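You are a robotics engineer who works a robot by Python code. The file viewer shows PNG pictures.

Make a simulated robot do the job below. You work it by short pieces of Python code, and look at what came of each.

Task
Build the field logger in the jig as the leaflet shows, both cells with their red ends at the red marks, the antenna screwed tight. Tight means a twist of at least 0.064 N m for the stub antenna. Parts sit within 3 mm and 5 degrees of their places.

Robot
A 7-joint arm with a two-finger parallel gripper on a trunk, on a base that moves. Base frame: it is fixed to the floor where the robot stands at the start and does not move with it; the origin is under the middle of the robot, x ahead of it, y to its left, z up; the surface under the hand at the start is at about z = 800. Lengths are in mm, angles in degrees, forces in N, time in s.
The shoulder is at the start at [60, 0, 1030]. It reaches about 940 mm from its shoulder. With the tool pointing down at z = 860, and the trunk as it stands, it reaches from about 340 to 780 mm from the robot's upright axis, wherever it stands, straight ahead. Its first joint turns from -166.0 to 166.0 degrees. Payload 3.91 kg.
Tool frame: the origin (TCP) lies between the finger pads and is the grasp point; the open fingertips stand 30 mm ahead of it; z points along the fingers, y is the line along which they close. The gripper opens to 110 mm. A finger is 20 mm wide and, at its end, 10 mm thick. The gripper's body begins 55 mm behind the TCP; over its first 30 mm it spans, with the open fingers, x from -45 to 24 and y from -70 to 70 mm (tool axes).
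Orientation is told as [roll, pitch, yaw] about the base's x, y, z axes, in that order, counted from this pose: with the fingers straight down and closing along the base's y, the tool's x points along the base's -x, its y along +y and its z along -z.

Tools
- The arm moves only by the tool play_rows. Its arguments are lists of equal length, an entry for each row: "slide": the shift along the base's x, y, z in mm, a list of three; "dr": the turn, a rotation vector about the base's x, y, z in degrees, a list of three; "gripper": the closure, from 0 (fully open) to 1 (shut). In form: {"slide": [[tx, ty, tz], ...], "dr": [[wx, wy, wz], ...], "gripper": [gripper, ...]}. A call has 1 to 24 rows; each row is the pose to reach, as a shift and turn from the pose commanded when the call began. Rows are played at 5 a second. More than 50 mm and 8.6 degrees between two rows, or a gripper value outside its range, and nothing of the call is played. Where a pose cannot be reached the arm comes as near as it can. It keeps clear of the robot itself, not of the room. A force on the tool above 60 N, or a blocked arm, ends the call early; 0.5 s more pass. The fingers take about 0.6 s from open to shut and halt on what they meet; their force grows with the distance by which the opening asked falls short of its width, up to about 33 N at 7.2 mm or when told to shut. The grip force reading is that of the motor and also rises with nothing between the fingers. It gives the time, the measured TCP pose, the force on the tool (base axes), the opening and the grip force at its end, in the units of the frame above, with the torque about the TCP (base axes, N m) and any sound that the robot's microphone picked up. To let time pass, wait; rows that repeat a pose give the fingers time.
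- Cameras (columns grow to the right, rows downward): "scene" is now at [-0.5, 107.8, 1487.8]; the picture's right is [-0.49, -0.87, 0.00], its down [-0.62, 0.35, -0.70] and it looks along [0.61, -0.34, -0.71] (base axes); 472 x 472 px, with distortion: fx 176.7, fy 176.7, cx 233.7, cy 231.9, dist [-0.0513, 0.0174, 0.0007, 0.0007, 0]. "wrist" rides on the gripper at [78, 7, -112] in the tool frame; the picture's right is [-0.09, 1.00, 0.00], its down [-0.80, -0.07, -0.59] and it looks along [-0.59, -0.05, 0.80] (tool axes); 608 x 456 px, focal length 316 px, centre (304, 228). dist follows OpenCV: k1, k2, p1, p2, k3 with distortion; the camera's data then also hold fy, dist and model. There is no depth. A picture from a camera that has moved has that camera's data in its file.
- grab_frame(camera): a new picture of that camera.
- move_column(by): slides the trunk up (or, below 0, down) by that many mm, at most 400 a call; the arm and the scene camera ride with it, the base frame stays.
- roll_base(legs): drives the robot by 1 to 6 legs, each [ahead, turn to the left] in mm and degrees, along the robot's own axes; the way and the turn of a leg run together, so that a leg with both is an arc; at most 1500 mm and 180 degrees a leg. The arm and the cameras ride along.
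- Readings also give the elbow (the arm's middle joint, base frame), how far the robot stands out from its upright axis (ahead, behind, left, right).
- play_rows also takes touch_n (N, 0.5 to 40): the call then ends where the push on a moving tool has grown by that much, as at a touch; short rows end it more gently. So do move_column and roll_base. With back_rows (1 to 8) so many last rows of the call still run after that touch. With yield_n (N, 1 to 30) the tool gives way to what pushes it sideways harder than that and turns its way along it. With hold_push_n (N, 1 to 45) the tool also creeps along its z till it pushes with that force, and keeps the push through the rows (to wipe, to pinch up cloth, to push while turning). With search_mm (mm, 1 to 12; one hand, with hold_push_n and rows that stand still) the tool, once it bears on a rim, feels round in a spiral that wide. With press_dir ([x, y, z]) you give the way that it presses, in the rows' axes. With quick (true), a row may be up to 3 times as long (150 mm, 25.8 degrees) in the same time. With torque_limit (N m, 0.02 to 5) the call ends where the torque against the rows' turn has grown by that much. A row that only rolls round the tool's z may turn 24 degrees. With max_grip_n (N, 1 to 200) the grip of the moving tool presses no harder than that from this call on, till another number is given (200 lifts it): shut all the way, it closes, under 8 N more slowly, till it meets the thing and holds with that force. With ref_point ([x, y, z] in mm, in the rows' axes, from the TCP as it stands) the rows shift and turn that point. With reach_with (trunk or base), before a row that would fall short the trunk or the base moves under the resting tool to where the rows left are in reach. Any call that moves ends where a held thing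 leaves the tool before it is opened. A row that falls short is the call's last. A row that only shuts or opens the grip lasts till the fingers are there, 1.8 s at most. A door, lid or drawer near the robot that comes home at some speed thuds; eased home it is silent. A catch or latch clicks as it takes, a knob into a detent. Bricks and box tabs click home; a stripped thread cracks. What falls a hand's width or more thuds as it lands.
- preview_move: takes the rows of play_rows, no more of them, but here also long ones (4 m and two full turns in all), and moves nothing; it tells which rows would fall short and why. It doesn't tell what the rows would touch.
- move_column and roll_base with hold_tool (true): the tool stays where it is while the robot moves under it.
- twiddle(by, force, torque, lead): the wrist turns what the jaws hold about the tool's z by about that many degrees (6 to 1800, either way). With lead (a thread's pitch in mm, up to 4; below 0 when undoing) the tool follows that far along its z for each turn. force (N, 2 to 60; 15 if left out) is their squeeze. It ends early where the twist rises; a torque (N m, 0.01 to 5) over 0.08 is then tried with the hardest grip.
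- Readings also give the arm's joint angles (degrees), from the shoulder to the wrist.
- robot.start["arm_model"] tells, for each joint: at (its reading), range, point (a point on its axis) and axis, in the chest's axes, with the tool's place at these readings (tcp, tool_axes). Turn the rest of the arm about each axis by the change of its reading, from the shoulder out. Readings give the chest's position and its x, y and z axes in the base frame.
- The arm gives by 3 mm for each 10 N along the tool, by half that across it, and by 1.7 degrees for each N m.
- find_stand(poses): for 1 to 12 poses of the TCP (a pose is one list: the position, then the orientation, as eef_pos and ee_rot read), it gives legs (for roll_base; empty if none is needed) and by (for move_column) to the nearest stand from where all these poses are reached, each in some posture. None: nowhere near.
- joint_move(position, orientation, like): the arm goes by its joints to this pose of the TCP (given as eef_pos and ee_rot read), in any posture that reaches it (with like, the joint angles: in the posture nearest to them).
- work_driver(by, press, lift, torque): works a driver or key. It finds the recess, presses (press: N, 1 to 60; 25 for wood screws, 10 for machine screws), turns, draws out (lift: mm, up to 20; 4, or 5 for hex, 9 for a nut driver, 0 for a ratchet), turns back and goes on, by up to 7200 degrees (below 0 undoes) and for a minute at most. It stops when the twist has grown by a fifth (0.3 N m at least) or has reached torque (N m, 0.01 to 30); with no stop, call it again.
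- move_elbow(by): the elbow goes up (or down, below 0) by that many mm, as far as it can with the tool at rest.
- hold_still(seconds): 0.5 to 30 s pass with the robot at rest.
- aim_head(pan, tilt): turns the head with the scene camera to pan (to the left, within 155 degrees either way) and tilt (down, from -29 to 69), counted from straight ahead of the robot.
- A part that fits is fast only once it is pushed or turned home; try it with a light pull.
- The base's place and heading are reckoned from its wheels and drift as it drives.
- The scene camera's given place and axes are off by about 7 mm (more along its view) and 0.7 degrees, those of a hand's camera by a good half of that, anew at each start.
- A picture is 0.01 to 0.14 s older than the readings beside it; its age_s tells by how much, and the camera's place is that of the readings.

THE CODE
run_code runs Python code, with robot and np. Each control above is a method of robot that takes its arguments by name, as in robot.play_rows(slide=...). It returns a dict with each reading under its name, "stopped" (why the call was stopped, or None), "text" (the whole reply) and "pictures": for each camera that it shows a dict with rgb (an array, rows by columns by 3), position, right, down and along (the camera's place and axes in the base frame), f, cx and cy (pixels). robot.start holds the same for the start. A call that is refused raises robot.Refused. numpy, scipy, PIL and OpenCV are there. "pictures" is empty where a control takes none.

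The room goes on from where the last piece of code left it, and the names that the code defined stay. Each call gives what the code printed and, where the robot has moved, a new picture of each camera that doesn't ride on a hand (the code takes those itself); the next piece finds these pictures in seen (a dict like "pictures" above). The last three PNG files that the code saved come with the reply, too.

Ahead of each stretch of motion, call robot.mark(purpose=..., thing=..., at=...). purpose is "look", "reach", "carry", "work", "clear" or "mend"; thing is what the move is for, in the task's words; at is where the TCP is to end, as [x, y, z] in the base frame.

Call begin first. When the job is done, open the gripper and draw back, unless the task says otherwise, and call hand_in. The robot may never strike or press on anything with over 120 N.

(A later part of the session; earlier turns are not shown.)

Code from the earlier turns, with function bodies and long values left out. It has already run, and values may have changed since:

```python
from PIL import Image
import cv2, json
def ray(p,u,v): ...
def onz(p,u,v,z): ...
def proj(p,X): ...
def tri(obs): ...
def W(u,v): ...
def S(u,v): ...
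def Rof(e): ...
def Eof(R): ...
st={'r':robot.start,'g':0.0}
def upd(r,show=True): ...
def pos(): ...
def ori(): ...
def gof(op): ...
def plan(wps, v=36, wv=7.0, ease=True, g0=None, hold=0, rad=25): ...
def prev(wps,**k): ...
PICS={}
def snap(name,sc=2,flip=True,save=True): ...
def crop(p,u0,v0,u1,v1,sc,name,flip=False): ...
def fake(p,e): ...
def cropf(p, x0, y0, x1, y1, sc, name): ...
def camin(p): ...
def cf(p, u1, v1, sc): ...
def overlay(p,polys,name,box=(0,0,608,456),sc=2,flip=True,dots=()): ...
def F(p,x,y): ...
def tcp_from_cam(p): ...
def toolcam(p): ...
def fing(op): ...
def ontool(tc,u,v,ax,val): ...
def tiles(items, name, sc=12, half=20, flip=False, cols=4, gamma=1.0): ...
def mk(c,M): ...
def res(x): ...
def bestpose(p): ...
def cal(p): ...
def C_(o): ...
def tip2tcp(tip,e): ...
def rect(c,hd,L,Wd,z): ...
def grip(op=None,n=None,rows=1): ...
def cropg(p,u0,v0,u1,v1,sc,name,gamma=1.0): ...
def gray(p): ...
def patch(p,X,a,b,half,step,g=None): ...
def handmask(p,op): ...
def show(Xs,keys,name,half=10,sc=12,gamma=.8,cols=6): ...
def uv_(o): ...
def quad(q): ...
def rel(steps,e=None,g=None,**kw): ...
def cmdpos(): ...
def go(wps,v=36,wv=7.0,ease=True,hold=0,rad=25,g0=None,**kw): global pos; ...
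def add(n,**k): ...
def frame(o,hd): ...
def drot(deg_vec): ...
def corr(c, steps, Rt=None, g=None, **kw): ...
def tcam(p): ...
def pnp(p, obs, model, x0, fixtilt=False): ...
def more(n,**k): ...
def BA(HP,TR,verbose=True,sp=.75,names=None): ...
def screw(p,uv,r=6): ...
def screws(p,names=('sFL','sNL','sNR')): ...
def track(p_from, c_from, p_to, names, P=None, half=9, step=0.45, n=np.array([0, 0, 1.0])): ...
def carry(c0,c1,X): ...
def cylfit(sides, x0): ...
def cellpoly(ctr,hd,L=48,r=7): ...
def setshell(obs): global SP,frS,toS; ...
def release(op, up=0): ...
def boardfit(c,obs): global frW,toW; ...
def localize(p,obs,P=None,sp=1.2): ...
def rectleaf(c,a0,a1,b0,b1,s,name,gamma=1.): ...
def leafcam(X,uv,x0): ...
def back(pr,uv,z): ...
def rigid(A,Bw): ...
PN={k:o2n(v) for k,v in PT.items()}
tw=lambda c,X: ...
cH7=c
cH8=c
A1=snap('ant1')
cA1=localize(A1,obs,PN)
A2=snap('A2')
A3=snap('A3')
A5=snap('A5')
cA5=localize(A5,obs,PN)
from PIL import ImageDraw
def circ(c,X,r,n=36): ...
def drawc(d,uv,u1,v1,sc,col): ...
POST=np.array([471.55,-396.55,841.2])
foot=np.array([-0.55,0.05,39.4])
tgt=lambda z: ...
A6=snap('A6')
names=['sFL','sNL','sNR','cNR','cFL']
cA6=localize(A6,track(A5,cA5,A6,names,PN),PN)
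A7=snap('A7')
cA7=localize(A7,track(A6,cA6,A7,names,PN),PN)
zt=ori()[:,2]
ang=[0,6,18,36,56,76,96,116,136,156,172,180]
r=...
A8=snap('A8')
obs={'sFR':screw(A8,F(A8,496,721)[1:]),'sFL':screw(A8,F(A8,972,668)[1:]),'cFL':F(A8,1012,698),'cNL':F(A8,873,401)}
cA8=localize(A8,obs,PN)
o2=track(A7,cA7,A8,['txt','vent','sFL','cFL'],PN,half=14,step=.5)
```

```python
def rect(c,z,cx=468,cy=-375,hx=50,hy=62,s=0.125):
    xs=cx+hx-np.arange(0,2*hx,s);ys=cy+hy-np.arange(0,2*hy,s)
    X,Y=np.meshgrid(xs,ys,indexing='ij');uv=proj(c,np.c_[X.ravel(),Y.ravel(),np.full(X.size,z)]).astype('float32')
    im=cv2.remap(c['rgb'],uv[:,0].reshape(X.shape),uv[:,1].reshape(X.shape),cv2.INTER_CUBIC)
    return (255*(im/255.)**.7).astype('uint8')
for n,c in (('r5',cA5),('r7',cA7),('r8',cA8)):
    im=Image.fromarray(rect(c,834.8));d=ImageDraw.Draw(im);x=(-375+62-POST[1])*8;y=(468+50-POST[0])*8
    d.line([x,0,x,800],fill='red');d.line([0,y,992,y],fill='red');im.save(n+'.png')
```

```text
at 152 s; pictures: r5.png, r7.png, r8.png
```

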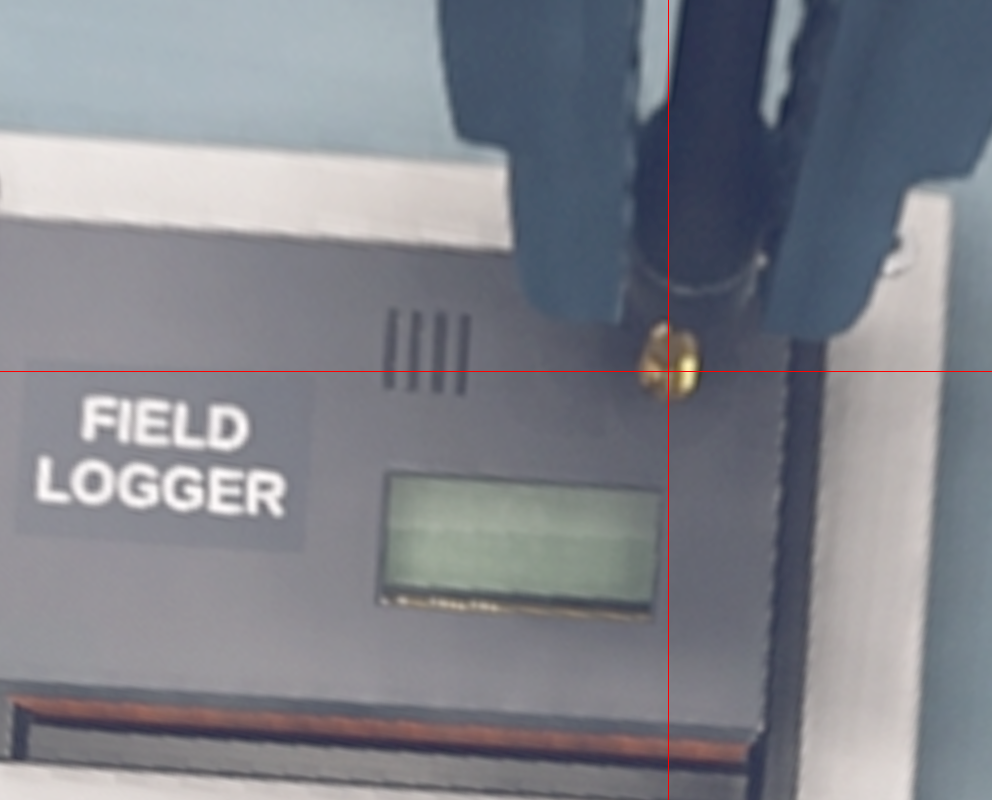

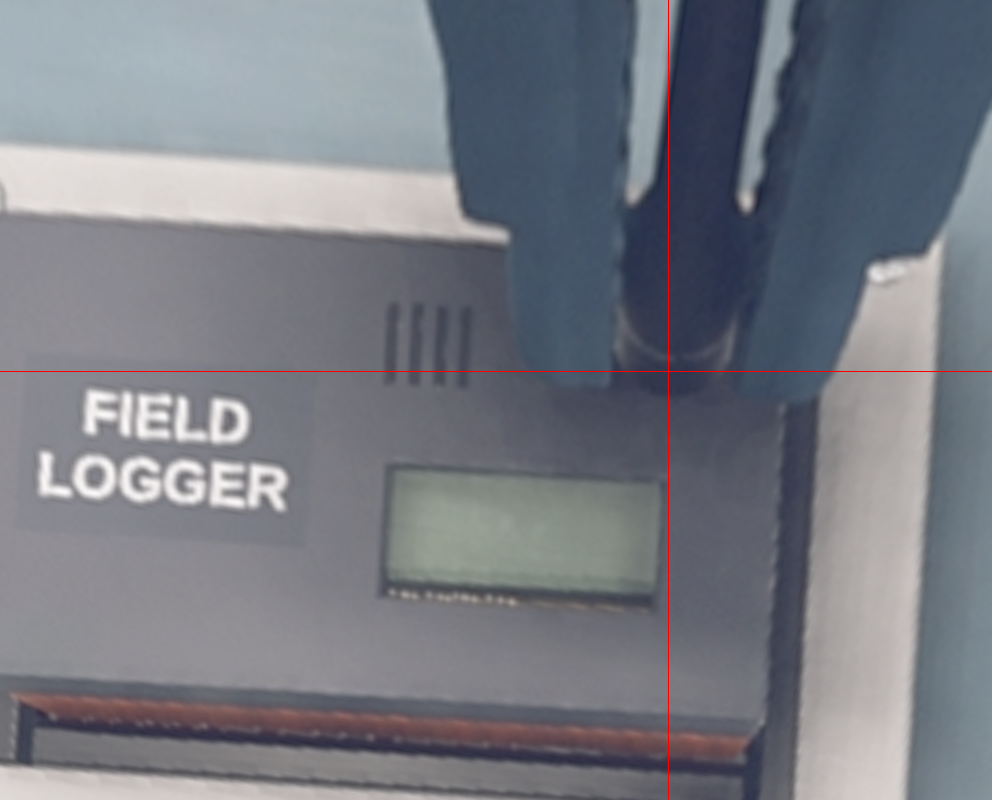

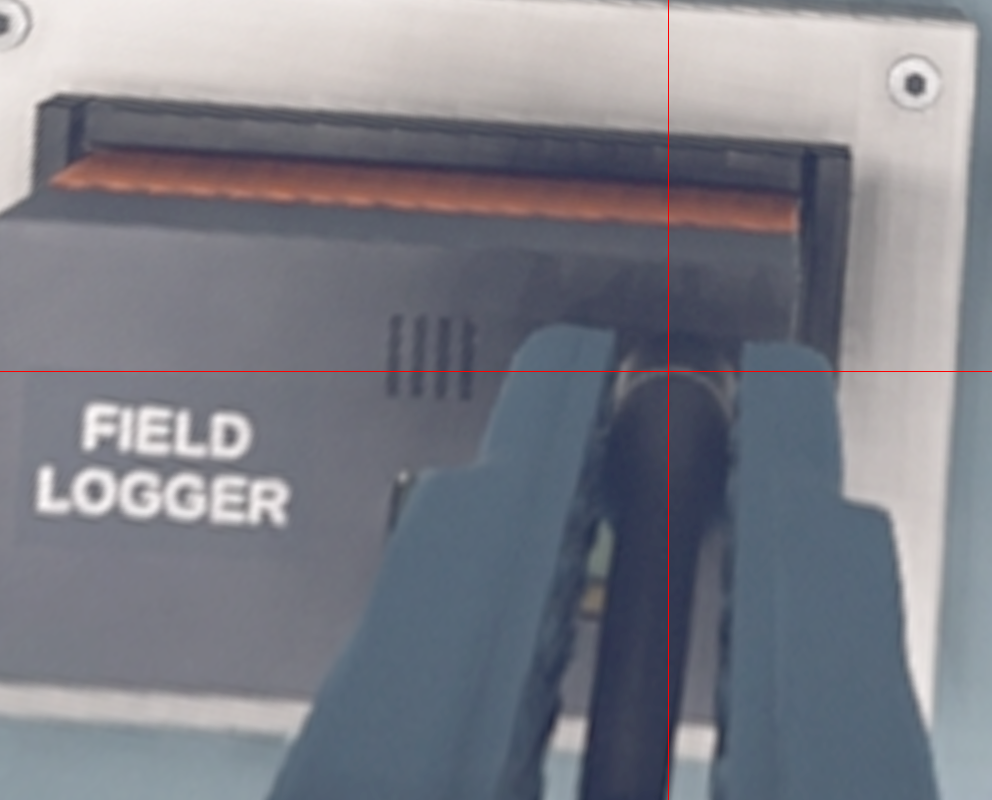

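```python
print([k for k in PICS][-16:])
for n,c in (('r6',cA6),('rH8',cH8),('rH7',cH7)):
    im=Image.fromarray(rect(c,834.8));d=ImageDraw.Draw(im);x=(-375+62-POST[1])*8;y=(468+50-POST[0])*8
    d.line([x,0,x,800],fill='red');d.line([0,y,992,y],fill='red');im.save(n+'.png');print(n,c['position'],c['tcp'])
```

```text
['lid2', 'lid3', 'lid4', 'lid5', 'lid6', 'lid7', 'lid8', 'ant1', 'A1b', 'A2', 'A3', 'A4', 'A5', 'A6', 'A7', 'A8']
r6 [ 395.67 -387.37  991.38] [ 470.99 -397.49  883.55]
rH8 [ 468.   -285.24  967.74] [ 458.59 -360.54  859.82]
rH7 [ 468.57 -284.34  970.97] [ 458.76 -359.8   863.21]
at 152 s; pictures: r6.png, rH8.png, rH7.png
```

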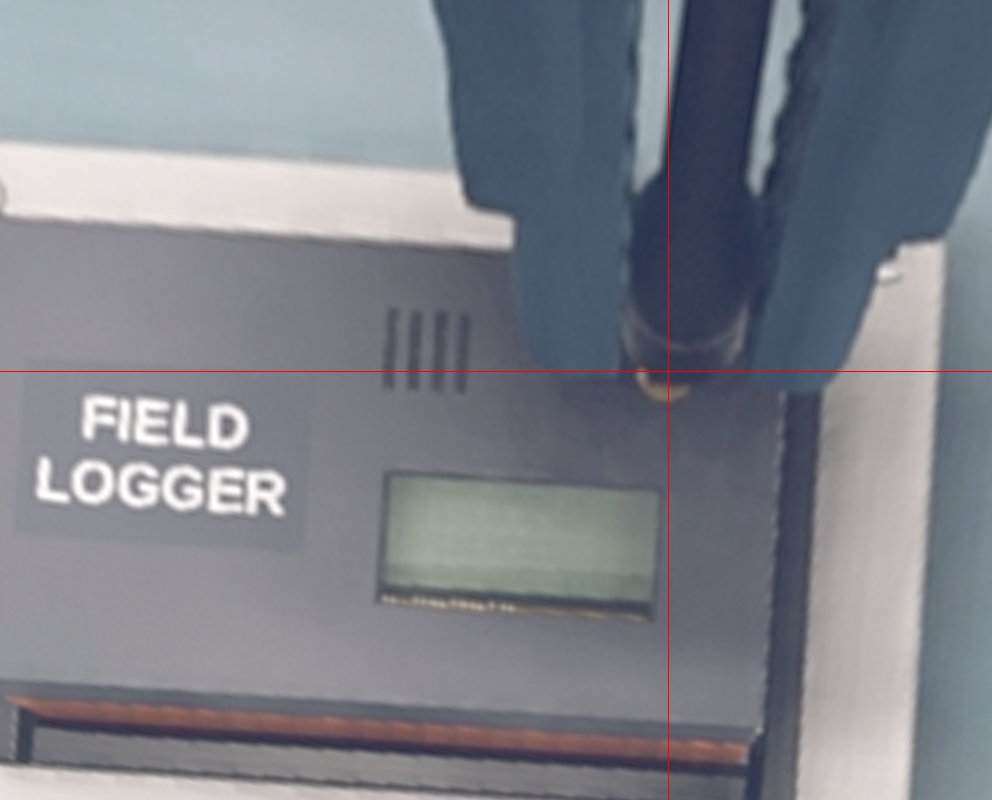

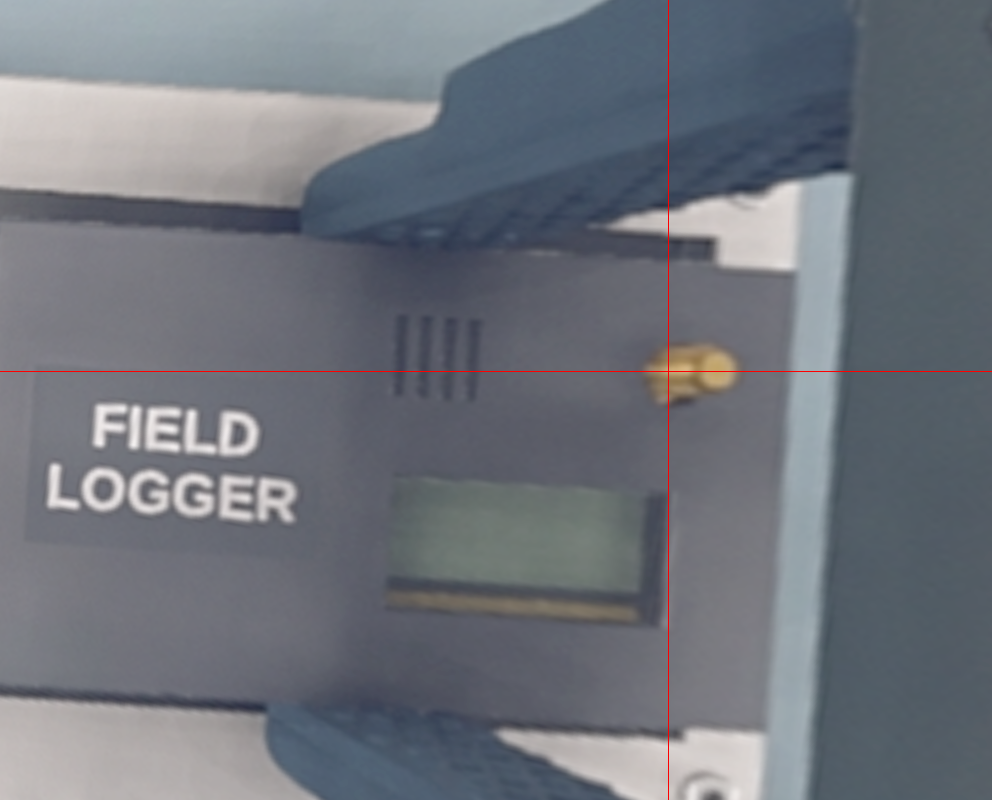

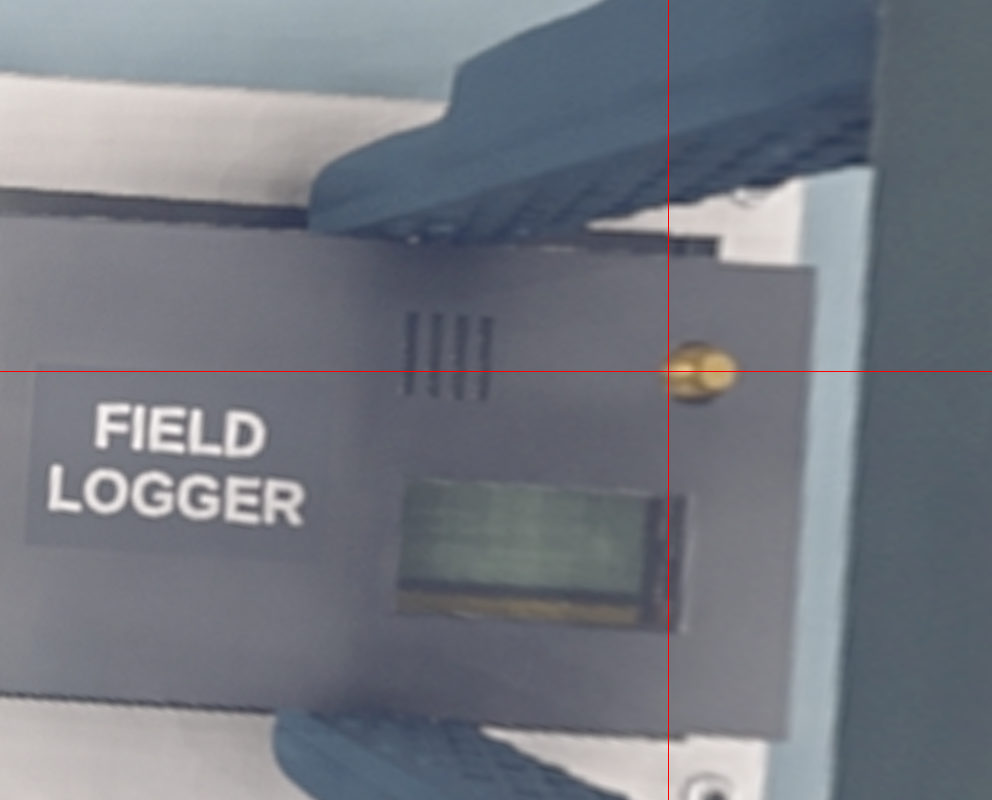

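```python
cropg(A1,0,0,140,190,6,'c1',0.7)
cropg(A5,420,140,520,200,10,'c5',0.7)
cropg(A8,90,100,190,200,10,'c8',0.7)
print({k:(PICS[k]['tcp'],Eof(PICS[k]['R'])) for k in ('lid6','lid7','lid8','ant1')})
```

```text
{'lid6': (array([ 457.9, -359.9,  871.2]), array([ -0.1,  -0.1, -93.9])), 'lid7': (array([ 457.4, -360.6,  863.2]), array([ -0.1,  -0.1, -93.9])), 'lid8': (array([ 457.7, -361.5,  859.1]), array([  0.1,   0. , -93.8])), 'ant1': (array([ 511.3, -152. ,  913.3]), array([-0.5, -0.1, -4.3]))}
at 152 s; pictures: c1.png, c5.png, c8.png
```

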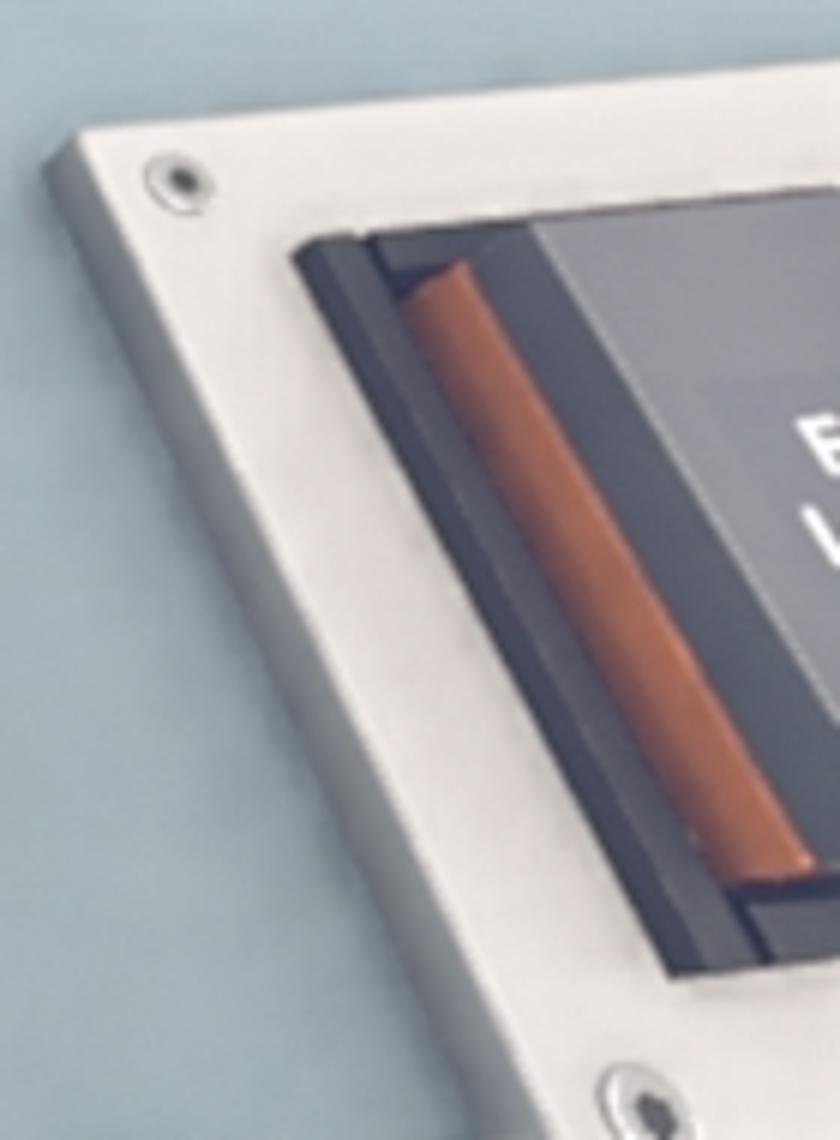

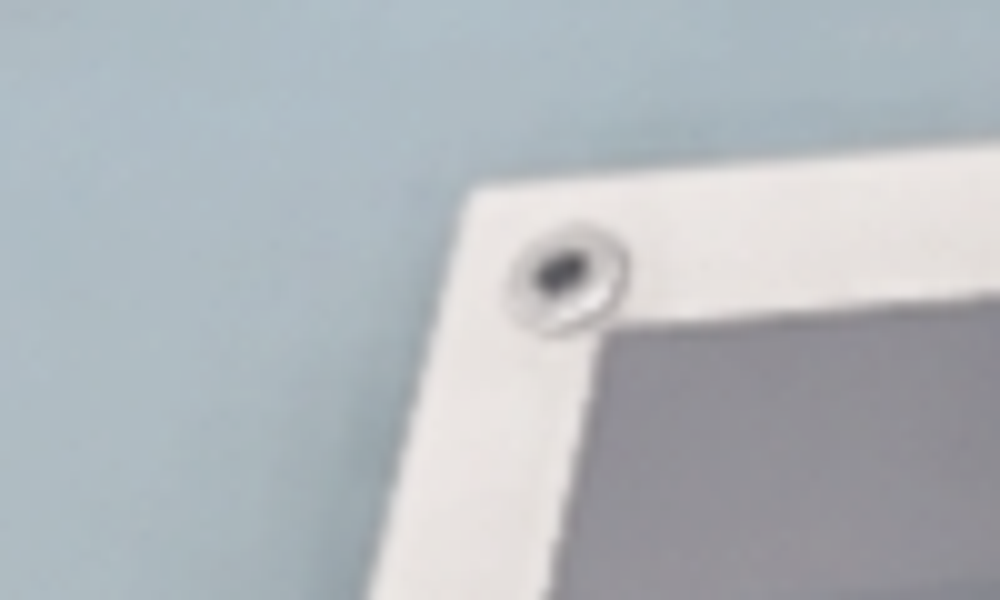

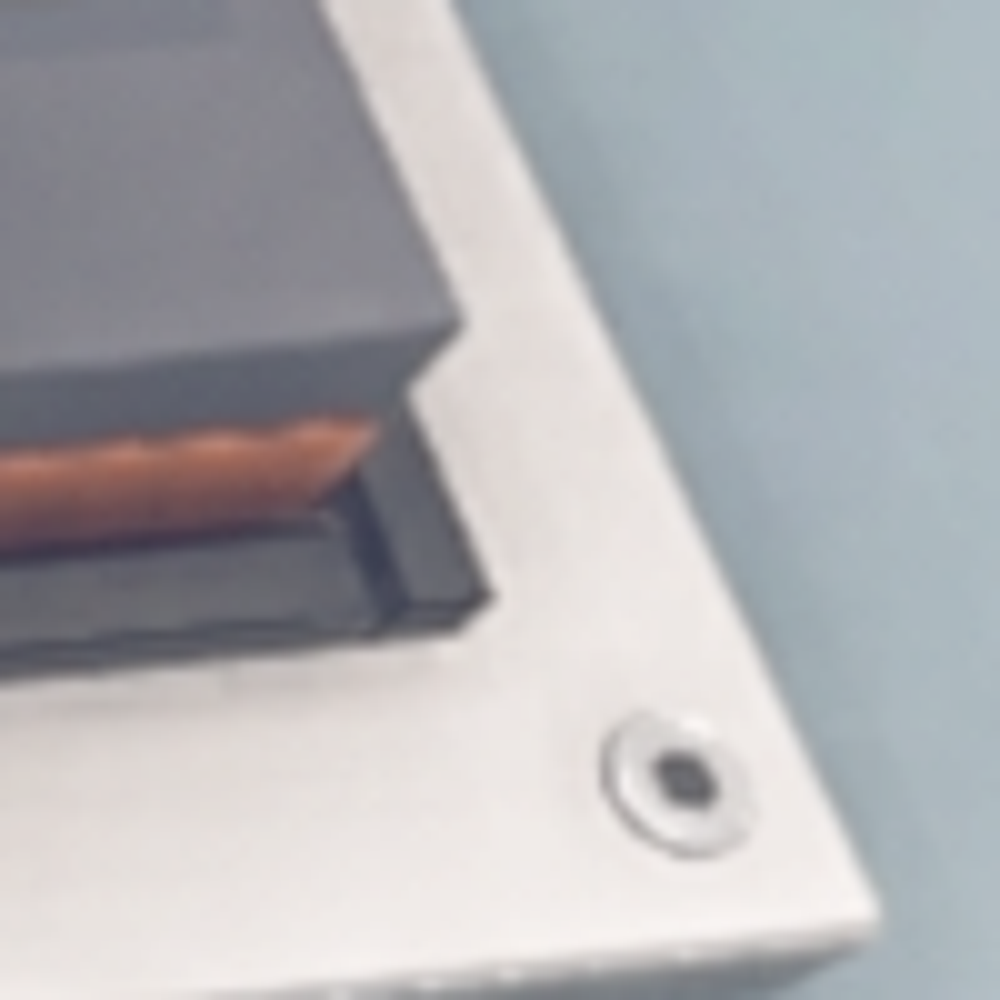

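```python
q1=cf(cA1,140,190,6);q5=cf(cA5,520,200,10);q8=cf(cA8,190,200,10)
print('lidFL',tri([q1(530,224),q5(603,331)]),tri([q1(530,224),q8(464,322)]),tri([q5(603,331),q8(464,322)]))
print('sFL',tri([q1(183,181),q5(562,271)]),tri([q1(183,181),q8(686,779)]),tri([q5(562,271),q8(686,779)]))
print('cFL',tri([q1(78,130),q5(470,188)]),tri([q1(78,130),q8(882,915)]),tri([q5(470,188),q8(882,915)]))
# bundle adjustment
V={'1':A1,'2':A2,'3':A3,'5':A5,'6':A6,'7':A7,'8':A8}
O=[]
def add(v,k,o): O.append((v,k,o[1],o[2]))
add('1','lidFL',q1(530,224));add('5','lidFL',q5(603,331));add('8','lidFL',q8(464,322))
add('1','sFL',q1(183,181));add('5','sFL',q5(562,271));add('8','sFL',q8(686,779))
add('1','cFL',q1(78,130));add('5','cFL',q5(470,188));add('8','cFL',q8(882,915))
add('1','sNL',q1(654,1115));add('5','sNL',screw(A5,F(A5,214,897)[1:]))
add('5','sNR',screw(A5,F(A5,732,837)[1:]));add('5','cNR',F(A5,771,875))
add('8','sFR',screw(A8,F(A8,496,721)[1:]));add('8','cNL',F(A8,873,401))
cropg(A8,330,60,400,260,5,'c8',0.7);cropg(A5,245,160,285,210,14,'c5',0.7);cropg(A8,140,225,200,270,14,'c1',0.7)
```

```text
lidFL (array([ 489.98, -312.65,  836.6 ]), [array([0. , 0.2]), array([ 0. , -0.2])]) (array([ 490.54, -312.89,  835.99]), [array([0.9, 0.7]), array([0.8, 0.8])]) (array([ 490.8 , -312.16,  835.29]), [array([-0.2, -0. ]), array([-0.2,  0. ])])
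sFL (array([ 509.05, -298.1 ,  811.37]), [array([0. , 0.2]), array([ 0. , -0.2])]) (array([ 509.34, -298.06,  811.11]), [array([0.5, 0.5]), array([0.6, 0.6])]) (array([ 509.63, -297.74,  810.74]), [array([0.1, 0. ]), array([ 0.1, -0. ])])
cFL (array([ 517.87, -290.16,  809.54]), [array([0., 0.]), array([ 0., -0.])]) (array([ 518.  , -290.13,  809.51]), [array([0.1, 0.1]), array([0.2, 0.2])]) (array([ 518.07, -289.97,  809.28]), [array([0.1, 0. ]), array([ 0.1, -0. ])])
at 152 s; pictures: c8.png, c5.png, c1.png
```

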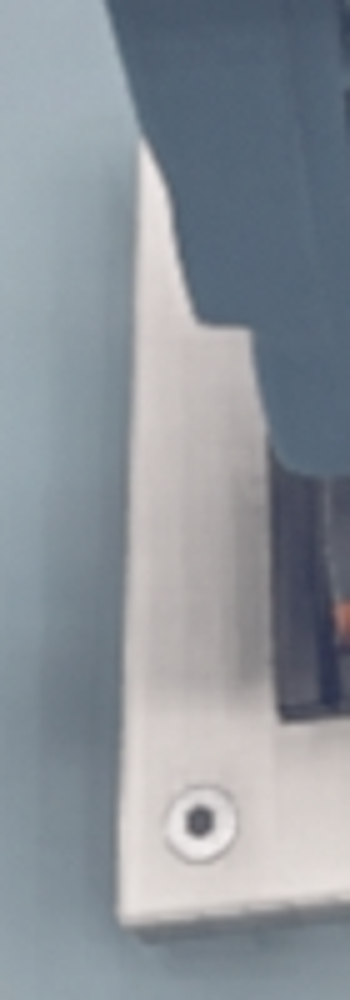

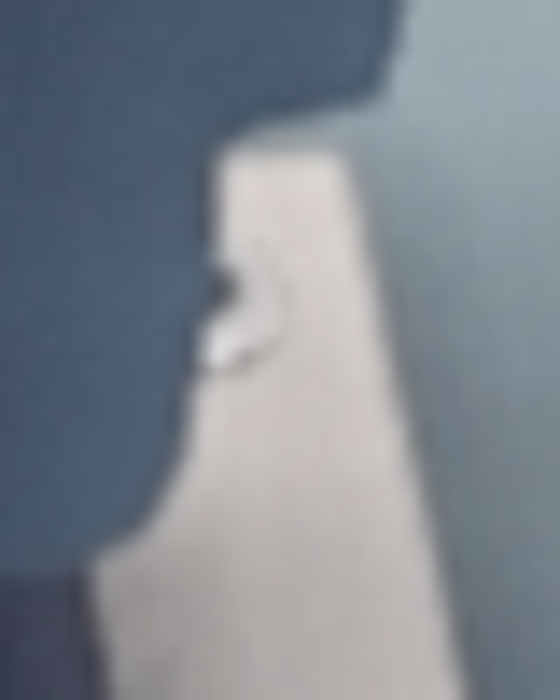

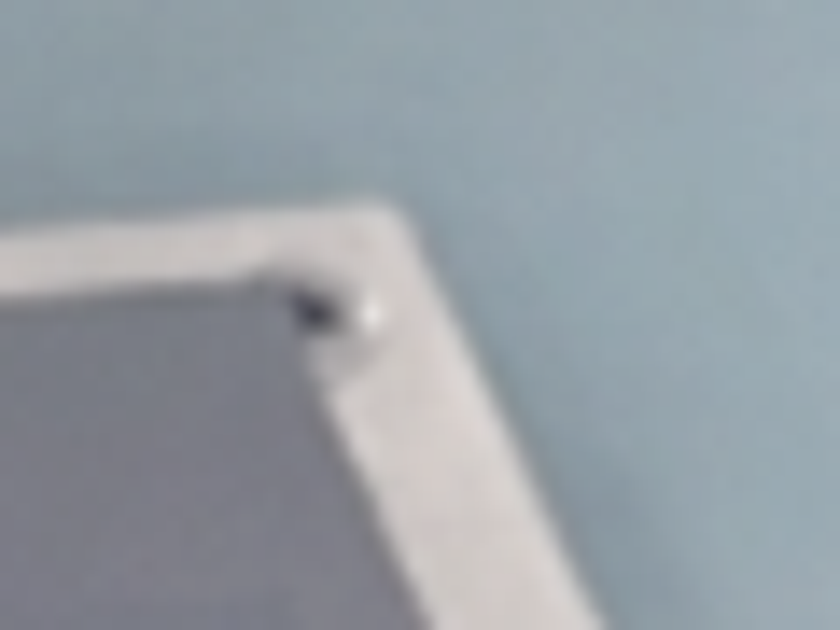

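```python
zt=ori()[:,2]
ang=[5,15,28,40,48,52]
rows=dict(slide=[[0,0,0]]*len(ang),dr=[(zt*a).tolist() for a in ang],gripper=[1.0]*len(ang))
pv=robot.preview_move(**rows);print(pv['text'])
```

```text
every row is in reach
at 152 s; pictures: scene
```

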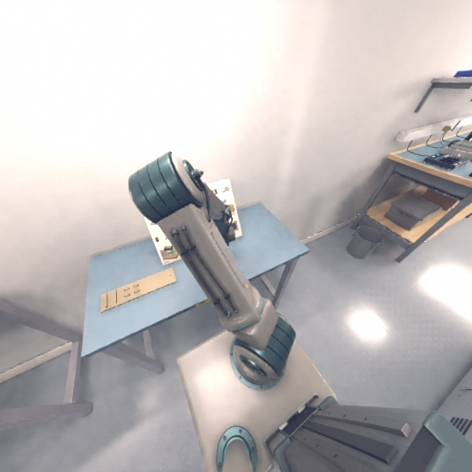

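```python
ang=[5,15,27,38,45,48]
r=robot.play_rows(slide=[[0,0,0]]*len(ang),dr=[(zt*a).tolist() for a in ang],gripper=[1.0]*len(ang),hold_push_n=5,torque_limit=0.12);upd(r)
A9=snap('A9');print(cal(A9)['tcp'],Eof(cal(A9)['R']))
cropg(A9,268,142,348,270,8,'post',0.7)
```

```text
eef_pos: [470.0, -396.9, 879.1] | ee_rot: [0.3, -0.1, 127.2] | contact_force: [-0.5, 0.2, 2.9] | wrist_torque: [-0.03, 0.0, 0.01] | opening: 12.8 | grasp_force: 19.8 | joint angles: [-37.0, 41.4, -61.2, 122.9, 51.4, 47.7, 173.8] | joints allow a turn about the tool's z of: [10.0, -360.0] | STOP: None
[ 469.97 -398.39  879.23] [  0.26  -0.11 127.15]
at 154 s; pictures: scene, A9.png, post.png
```

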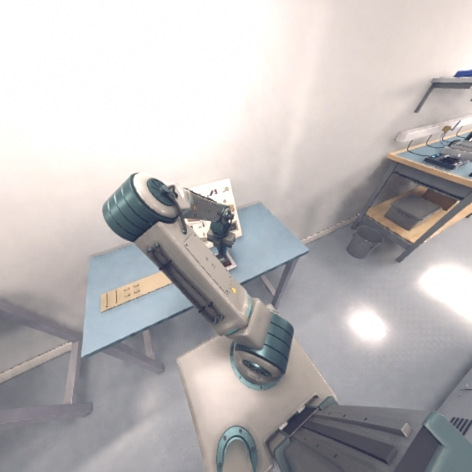

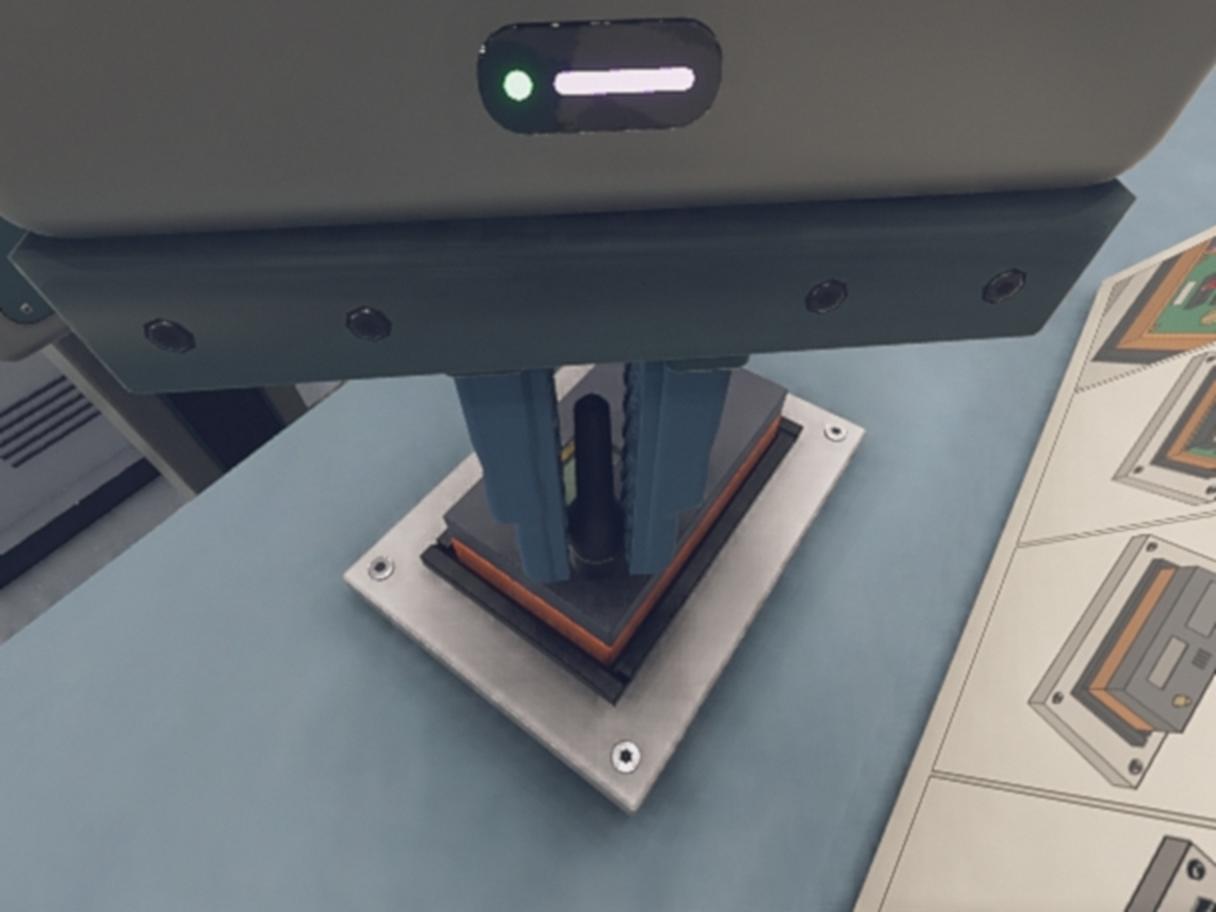

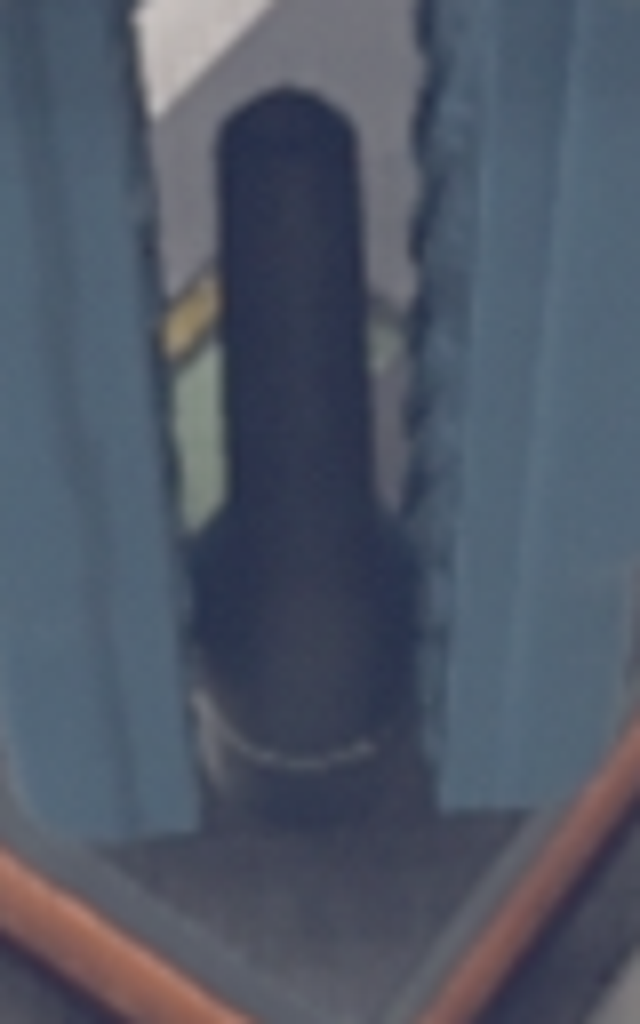

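```python
cropg(A9,270,115,400,215,8,'c9',0.6)
cropg(A9,195,235,255,290,14,'c9b',0.6)
cropg(A5,255,30,500,100,5,'c5',0.6)
obs={'sFR':screw(A9,F(A9,626,756)[1:]),'sFL':screw(A9,F(A9,835,431)[1:]),'sNR':screw(A9,F(A9,380,568)[1:]),'cFL':F(A9,866,430),'cNR':F(A9,343,576)}
P2=dict(PN);P2['cFL']=np.array([518.0,-290.1,809.4])
P2['sFR']=tri([(cA8,*screw(A8,F(A8,496,721)[1:])[1:]),cf(cA5,285,210,14)(212,290)])[0];print(P2['sFR'])
cA9=localize(A9,obs,P2);print('foot',tw(cA9,foot))
```

```text
[ 500.81 -430.1   810.22]
drop sFR 1.2
loc [ 2.61  0.05  0.29  0.02 -0.02  0.01] n 4 max px 0.57 tcp [ 472.58 -398.34  879.53] [  0.24  -0.11 127.17]
foot [ 472.03 -397.97  840.13]
at 154 s; pictures: c9.png, c9b.png, c5.png
```

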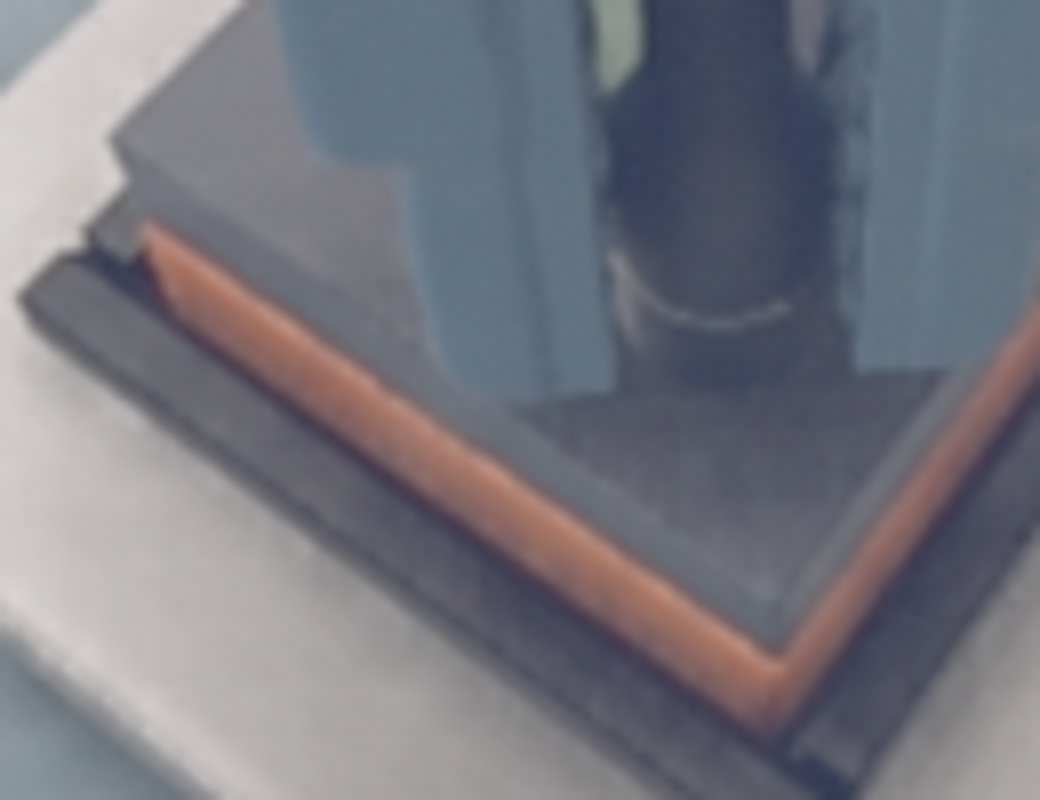

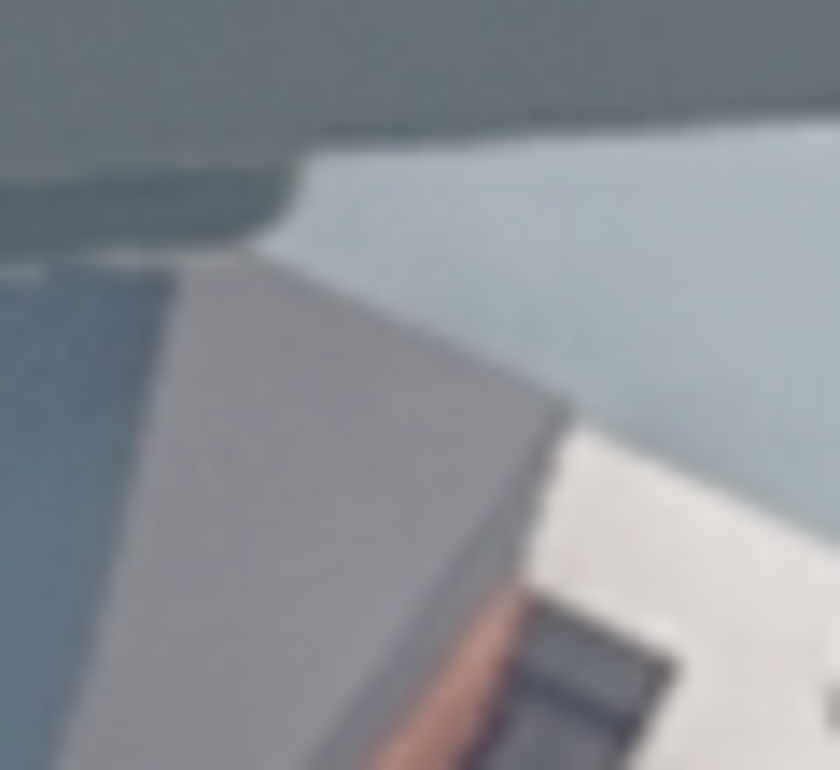

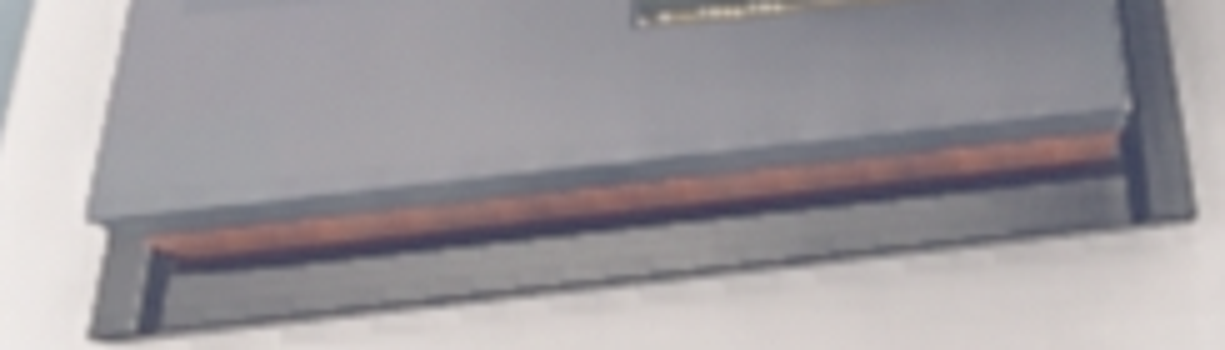

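```python
ZL=836.2
qa=cf(cA5,500,100,5)
FL5=onz(*q5(603,331),ZL);NL5=onz(*qa(86,221),ZL);NR5=onz(*qa(1131,105),ZL)
qb=cf(cA9,400,215,8);qc=cf(cA9,255,290,14)
FR9=onz(*qb(779,603),ZL);NR9=onz(*qb(107,138),ZL);FL9=onz(*qc(574,404),ZL)
print(FL5,NL5,NR5,np.linalg.norm(FL5-NL5),np.linalg.norm(NL5-NR5))
print(FL9,FR9,NR9,np.linalg.norm(FR9-NR9),np.linalg.norm(FL9-FR9))
FR5=FL5+NR5-NL5
def lf(X,FR,FL,NR):
    ey=(FL-FR)/np.linalg.norm(FL-FR);ex=(NR-FR)/np.linalg.norm(NR-FR);return np.array([(X-FR)@ex,(X-FR)@ey])
qp=cf(cA5,328,190,20)
for z in (841.2,842.2): print('post top A5',z,lf(onz(*qp(337,530),z),FR5,FL5,NR5))
print('post base A5',lf(onz(*qp(339,640),ZL),FR5,FL5,NR5))
for fx in (-0.55,-1.0): print('foot A9',lf(tw(cA9,np.array([fx,0.05,39.4])),FR9,FL9,NR9))
# H8
X=lambda x,y:np.array([518-y/8,-313-x/8,834.8])
re=lambda x,y,z:onz(cH8,*proj(cH8,X(x,y))[0],z)
FR8=re(796,270,ZL);NR8=re(763,731,ZL);FLd=re(0,222,ZL)
for z in (841.2,842.2):print('post top H8',z,lf(re(718,370,z),FR8,FLd,NR8))
print(np.linalg.norm(FR8-NR8))
```

```text
[ 490.33 -312.47  836.2 ] [ 433.2  -308.86  836.2 ] [ 426.87 -408.17  836.2 ] 57.247077002944906 99.51534860923707
[ 491.01 -312.91  836.2 ] [ 484.98 -411.97  836.2 ] [ 427.66 -408.26  836.2 ] 57.43716726707017 99.24478157431531
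post top A5 841.2 [13.08 14.37]
post top A5 842.2 [13.55 14.4 ]
post base A5 [14.12 14.48]
foot A9 [13.82 13.18]
foot A9 [14.11 13.52]
post top H8 841.2 [13.48 13.29]
post top H8 842.2 [13.57 14.17]
57.164045607884916
at 154 s; pictures: none, as the robot has not moved
```

```python
zt=ori()[:,2]
steps=np.array([0,0,8,16,22,23,23,23,23,23,23,22,15,7.5]);ang=-np.cumsum(steps);print(ang[-1])
sl=[[0,0,0.6],[0,0,0.8]]+[[0.4*k/12,0.5*k/12,0.8] for k in range(1,13)]
r=robot.play_rows(slide=sl,dr=[(zt*a).tolist() for a in ang],gripper=[1.0]+[gof(23)]*(len(ang)-1),max_grip_n=20) if False else None
rows=dict(slide=[[0,0,0.6]]+sl,dr=[[0,0,0]]+[(zt*a).tolist() for a in ang],gripper=[gof(23)]*(len(ang)+1))
rows=dict(slide=[[0,0,0.8],[0,0,0.8]]+sl[2:],dr=[(zt*a).tolist() for a in ang],gripper=[gof(23)]*len(ang))
r=robot.play_rows(**rows,max_grip_n=200);upd(r);st['g']=gof(23)
A10=snap('A10');cA10=localize(A10,track(A7,cA7,A10,names,PN),PN)
cropg(A10,268,142,348,270,8,'post',0.7)
```

```text
-228.5
eef_pos: [471.5, -395.0, 879.1] | ee_rot: [-0.2, 0.3, -3.9] | contact_force: [0.5, 0.5, -0.7] | wrist_torque: [0.01, 0.02, 0.0] | opening: 23.2 | grasp_force: 0.0 | joint angles: [2.3, 25.3, -10.5, 122.8, 7.7, 32.9, -16.2] | joints allow a turn about the tool's z of: [240.0, -220.0] | STOP: None
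loc [ 0.46 -0.96 -0.21 -0.01 -0.01 -0.06] n 5 max px 0.1 tcp [ 471.67 -396.6   878.26] [-0.2   0.3  -4.04]
at 158 s; pictures: scene, A10.png, post.png
```

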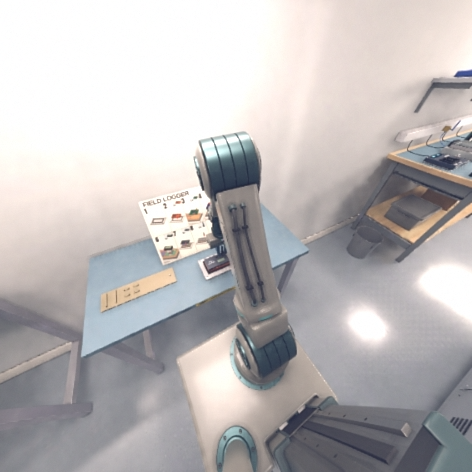

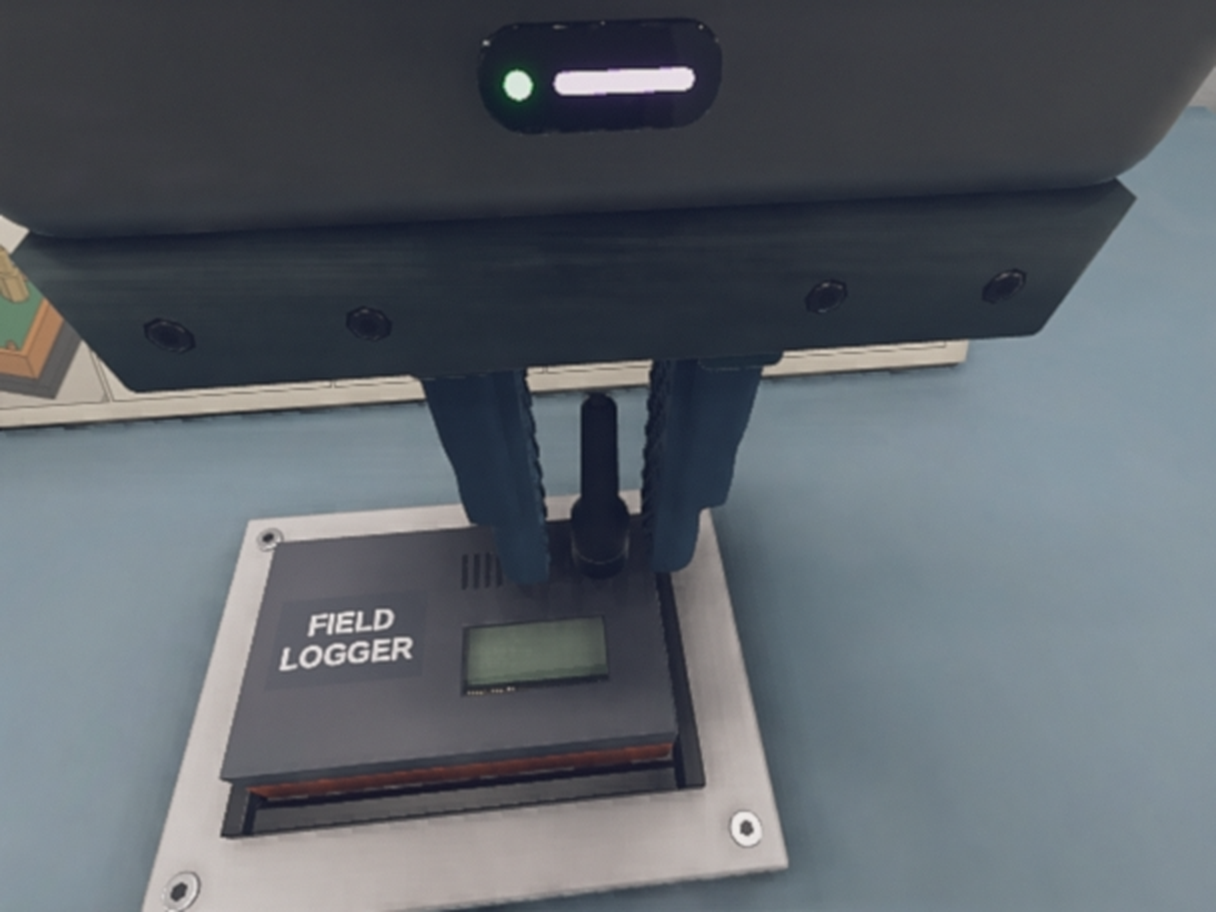

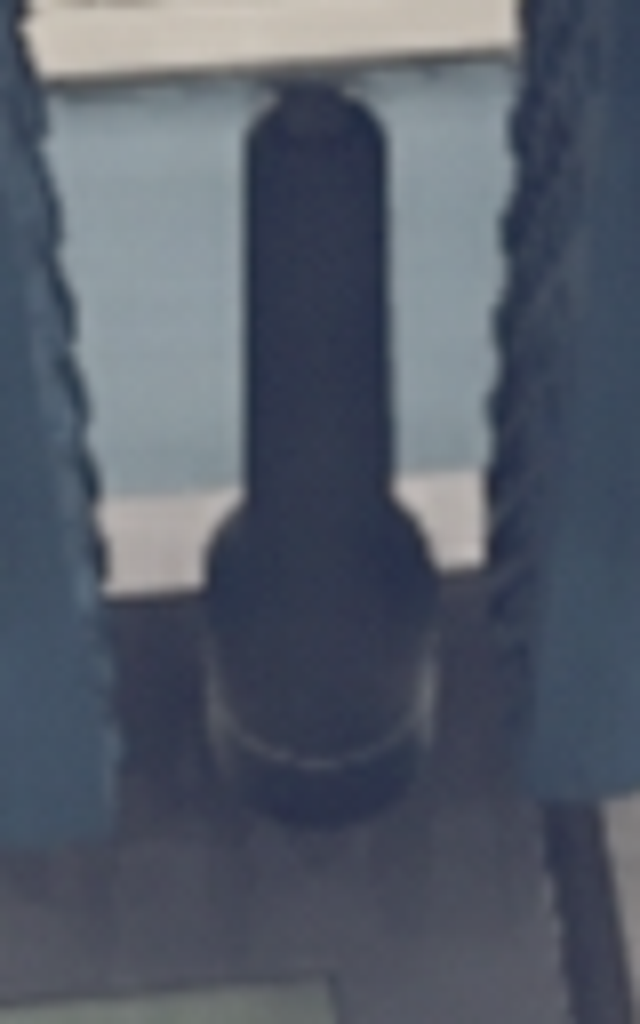

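```python
r=robot.play_rows(slide=[[-1.0,-0.9,0]],dr=[[0.2,-0.25,0]],gripper=[gof(19)]);upd(r)
r=robot.twiddle(by=1800,force=15,torque=0.1,lead=0.7);upd(r);print(r['text'])
A11=snap('A11');print(cal(A11)['tcp'],Eof(cal(A11)['R']))
cropg(A11,268,142,348,270,8,'post',0.7)
```

```text
eef_pos: [471.0, -395.8, 878.6] | ee_rot: [0.2, 0.1, -4.0] | contact_force: [0.1, -0.2, 0.5] | wrist_torque: [0.02, -0.03, 0.0] | opening: 19.0 | grasp_force: 0.0 | joint angles: [3.0, 25.1, -10.1, 122.9, 8.3, 32.6, -17.1] | joints allow a turn about the tool's z of: [240.0, -220.0] | STOP: None
eef_pos: [470.3, -396.5, 874.8] | ee_rot: [-0.1, 1.0, -111.9] | contact_force: [-0.2, 0.0, 0.0] | mean force: [-0.02, 0.17, 0.19] | wrist_torque: [-0.01, 0.0, 0.02] | opening: 21.9 | grasp_force: 0.1 | joint angles: [-12.8, 27.9, -29.5, 123.3, 25.8, 34.8, 74.7] | fingers rolled: 1205.0 | strokes: 9 | stopped: the twist at the wrist rose to the torque asked for | STOP: the twist at the wrist rose to the torque asked for
time_s: 231.4
eef_pos: [470.3, -396.5, 874.8]
ee_rot: [-0.1, 1.0, -111.9]
contact_force: [-0.2, 0.0, 0.0]
mean force: [-0.02, 0.17, 0.19]
wrist_torque: [-0.01, 0.0, 0.02]
opening: 21.9
grasp_force: 0.1
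joint angles: [-12.8, 27.9, -29.5, 123.3, 25.8, 34.8, 74.7]
elbow: [275.4, -281.9, 1350.4]
trunk travel left (down, up): [-475.0, 135.0]
robot x, y, heading: [9.4, -297.0, -1.9]
stands out: [523.0, 259.0, 258.0, 258.0]
chest position: [9.6, -299.1, 1029.3]
chest axes: [[0.9995, -0.0329, -0.0001], [0.0329, 0.9995, -0.0001], [0.0001, 0.0001, 1.0]]
head pan, tilt: [-29.1, 45.3]
fingers rolled: 1205.0
strokes: 9
stopped: the twist at the wrist rose to the torque asked for
[ 470.69 -397.79  875.33] [  -0.16    0.98 -111.9 ]
at 231 s; pictures: scene, A11.png, post.png
```

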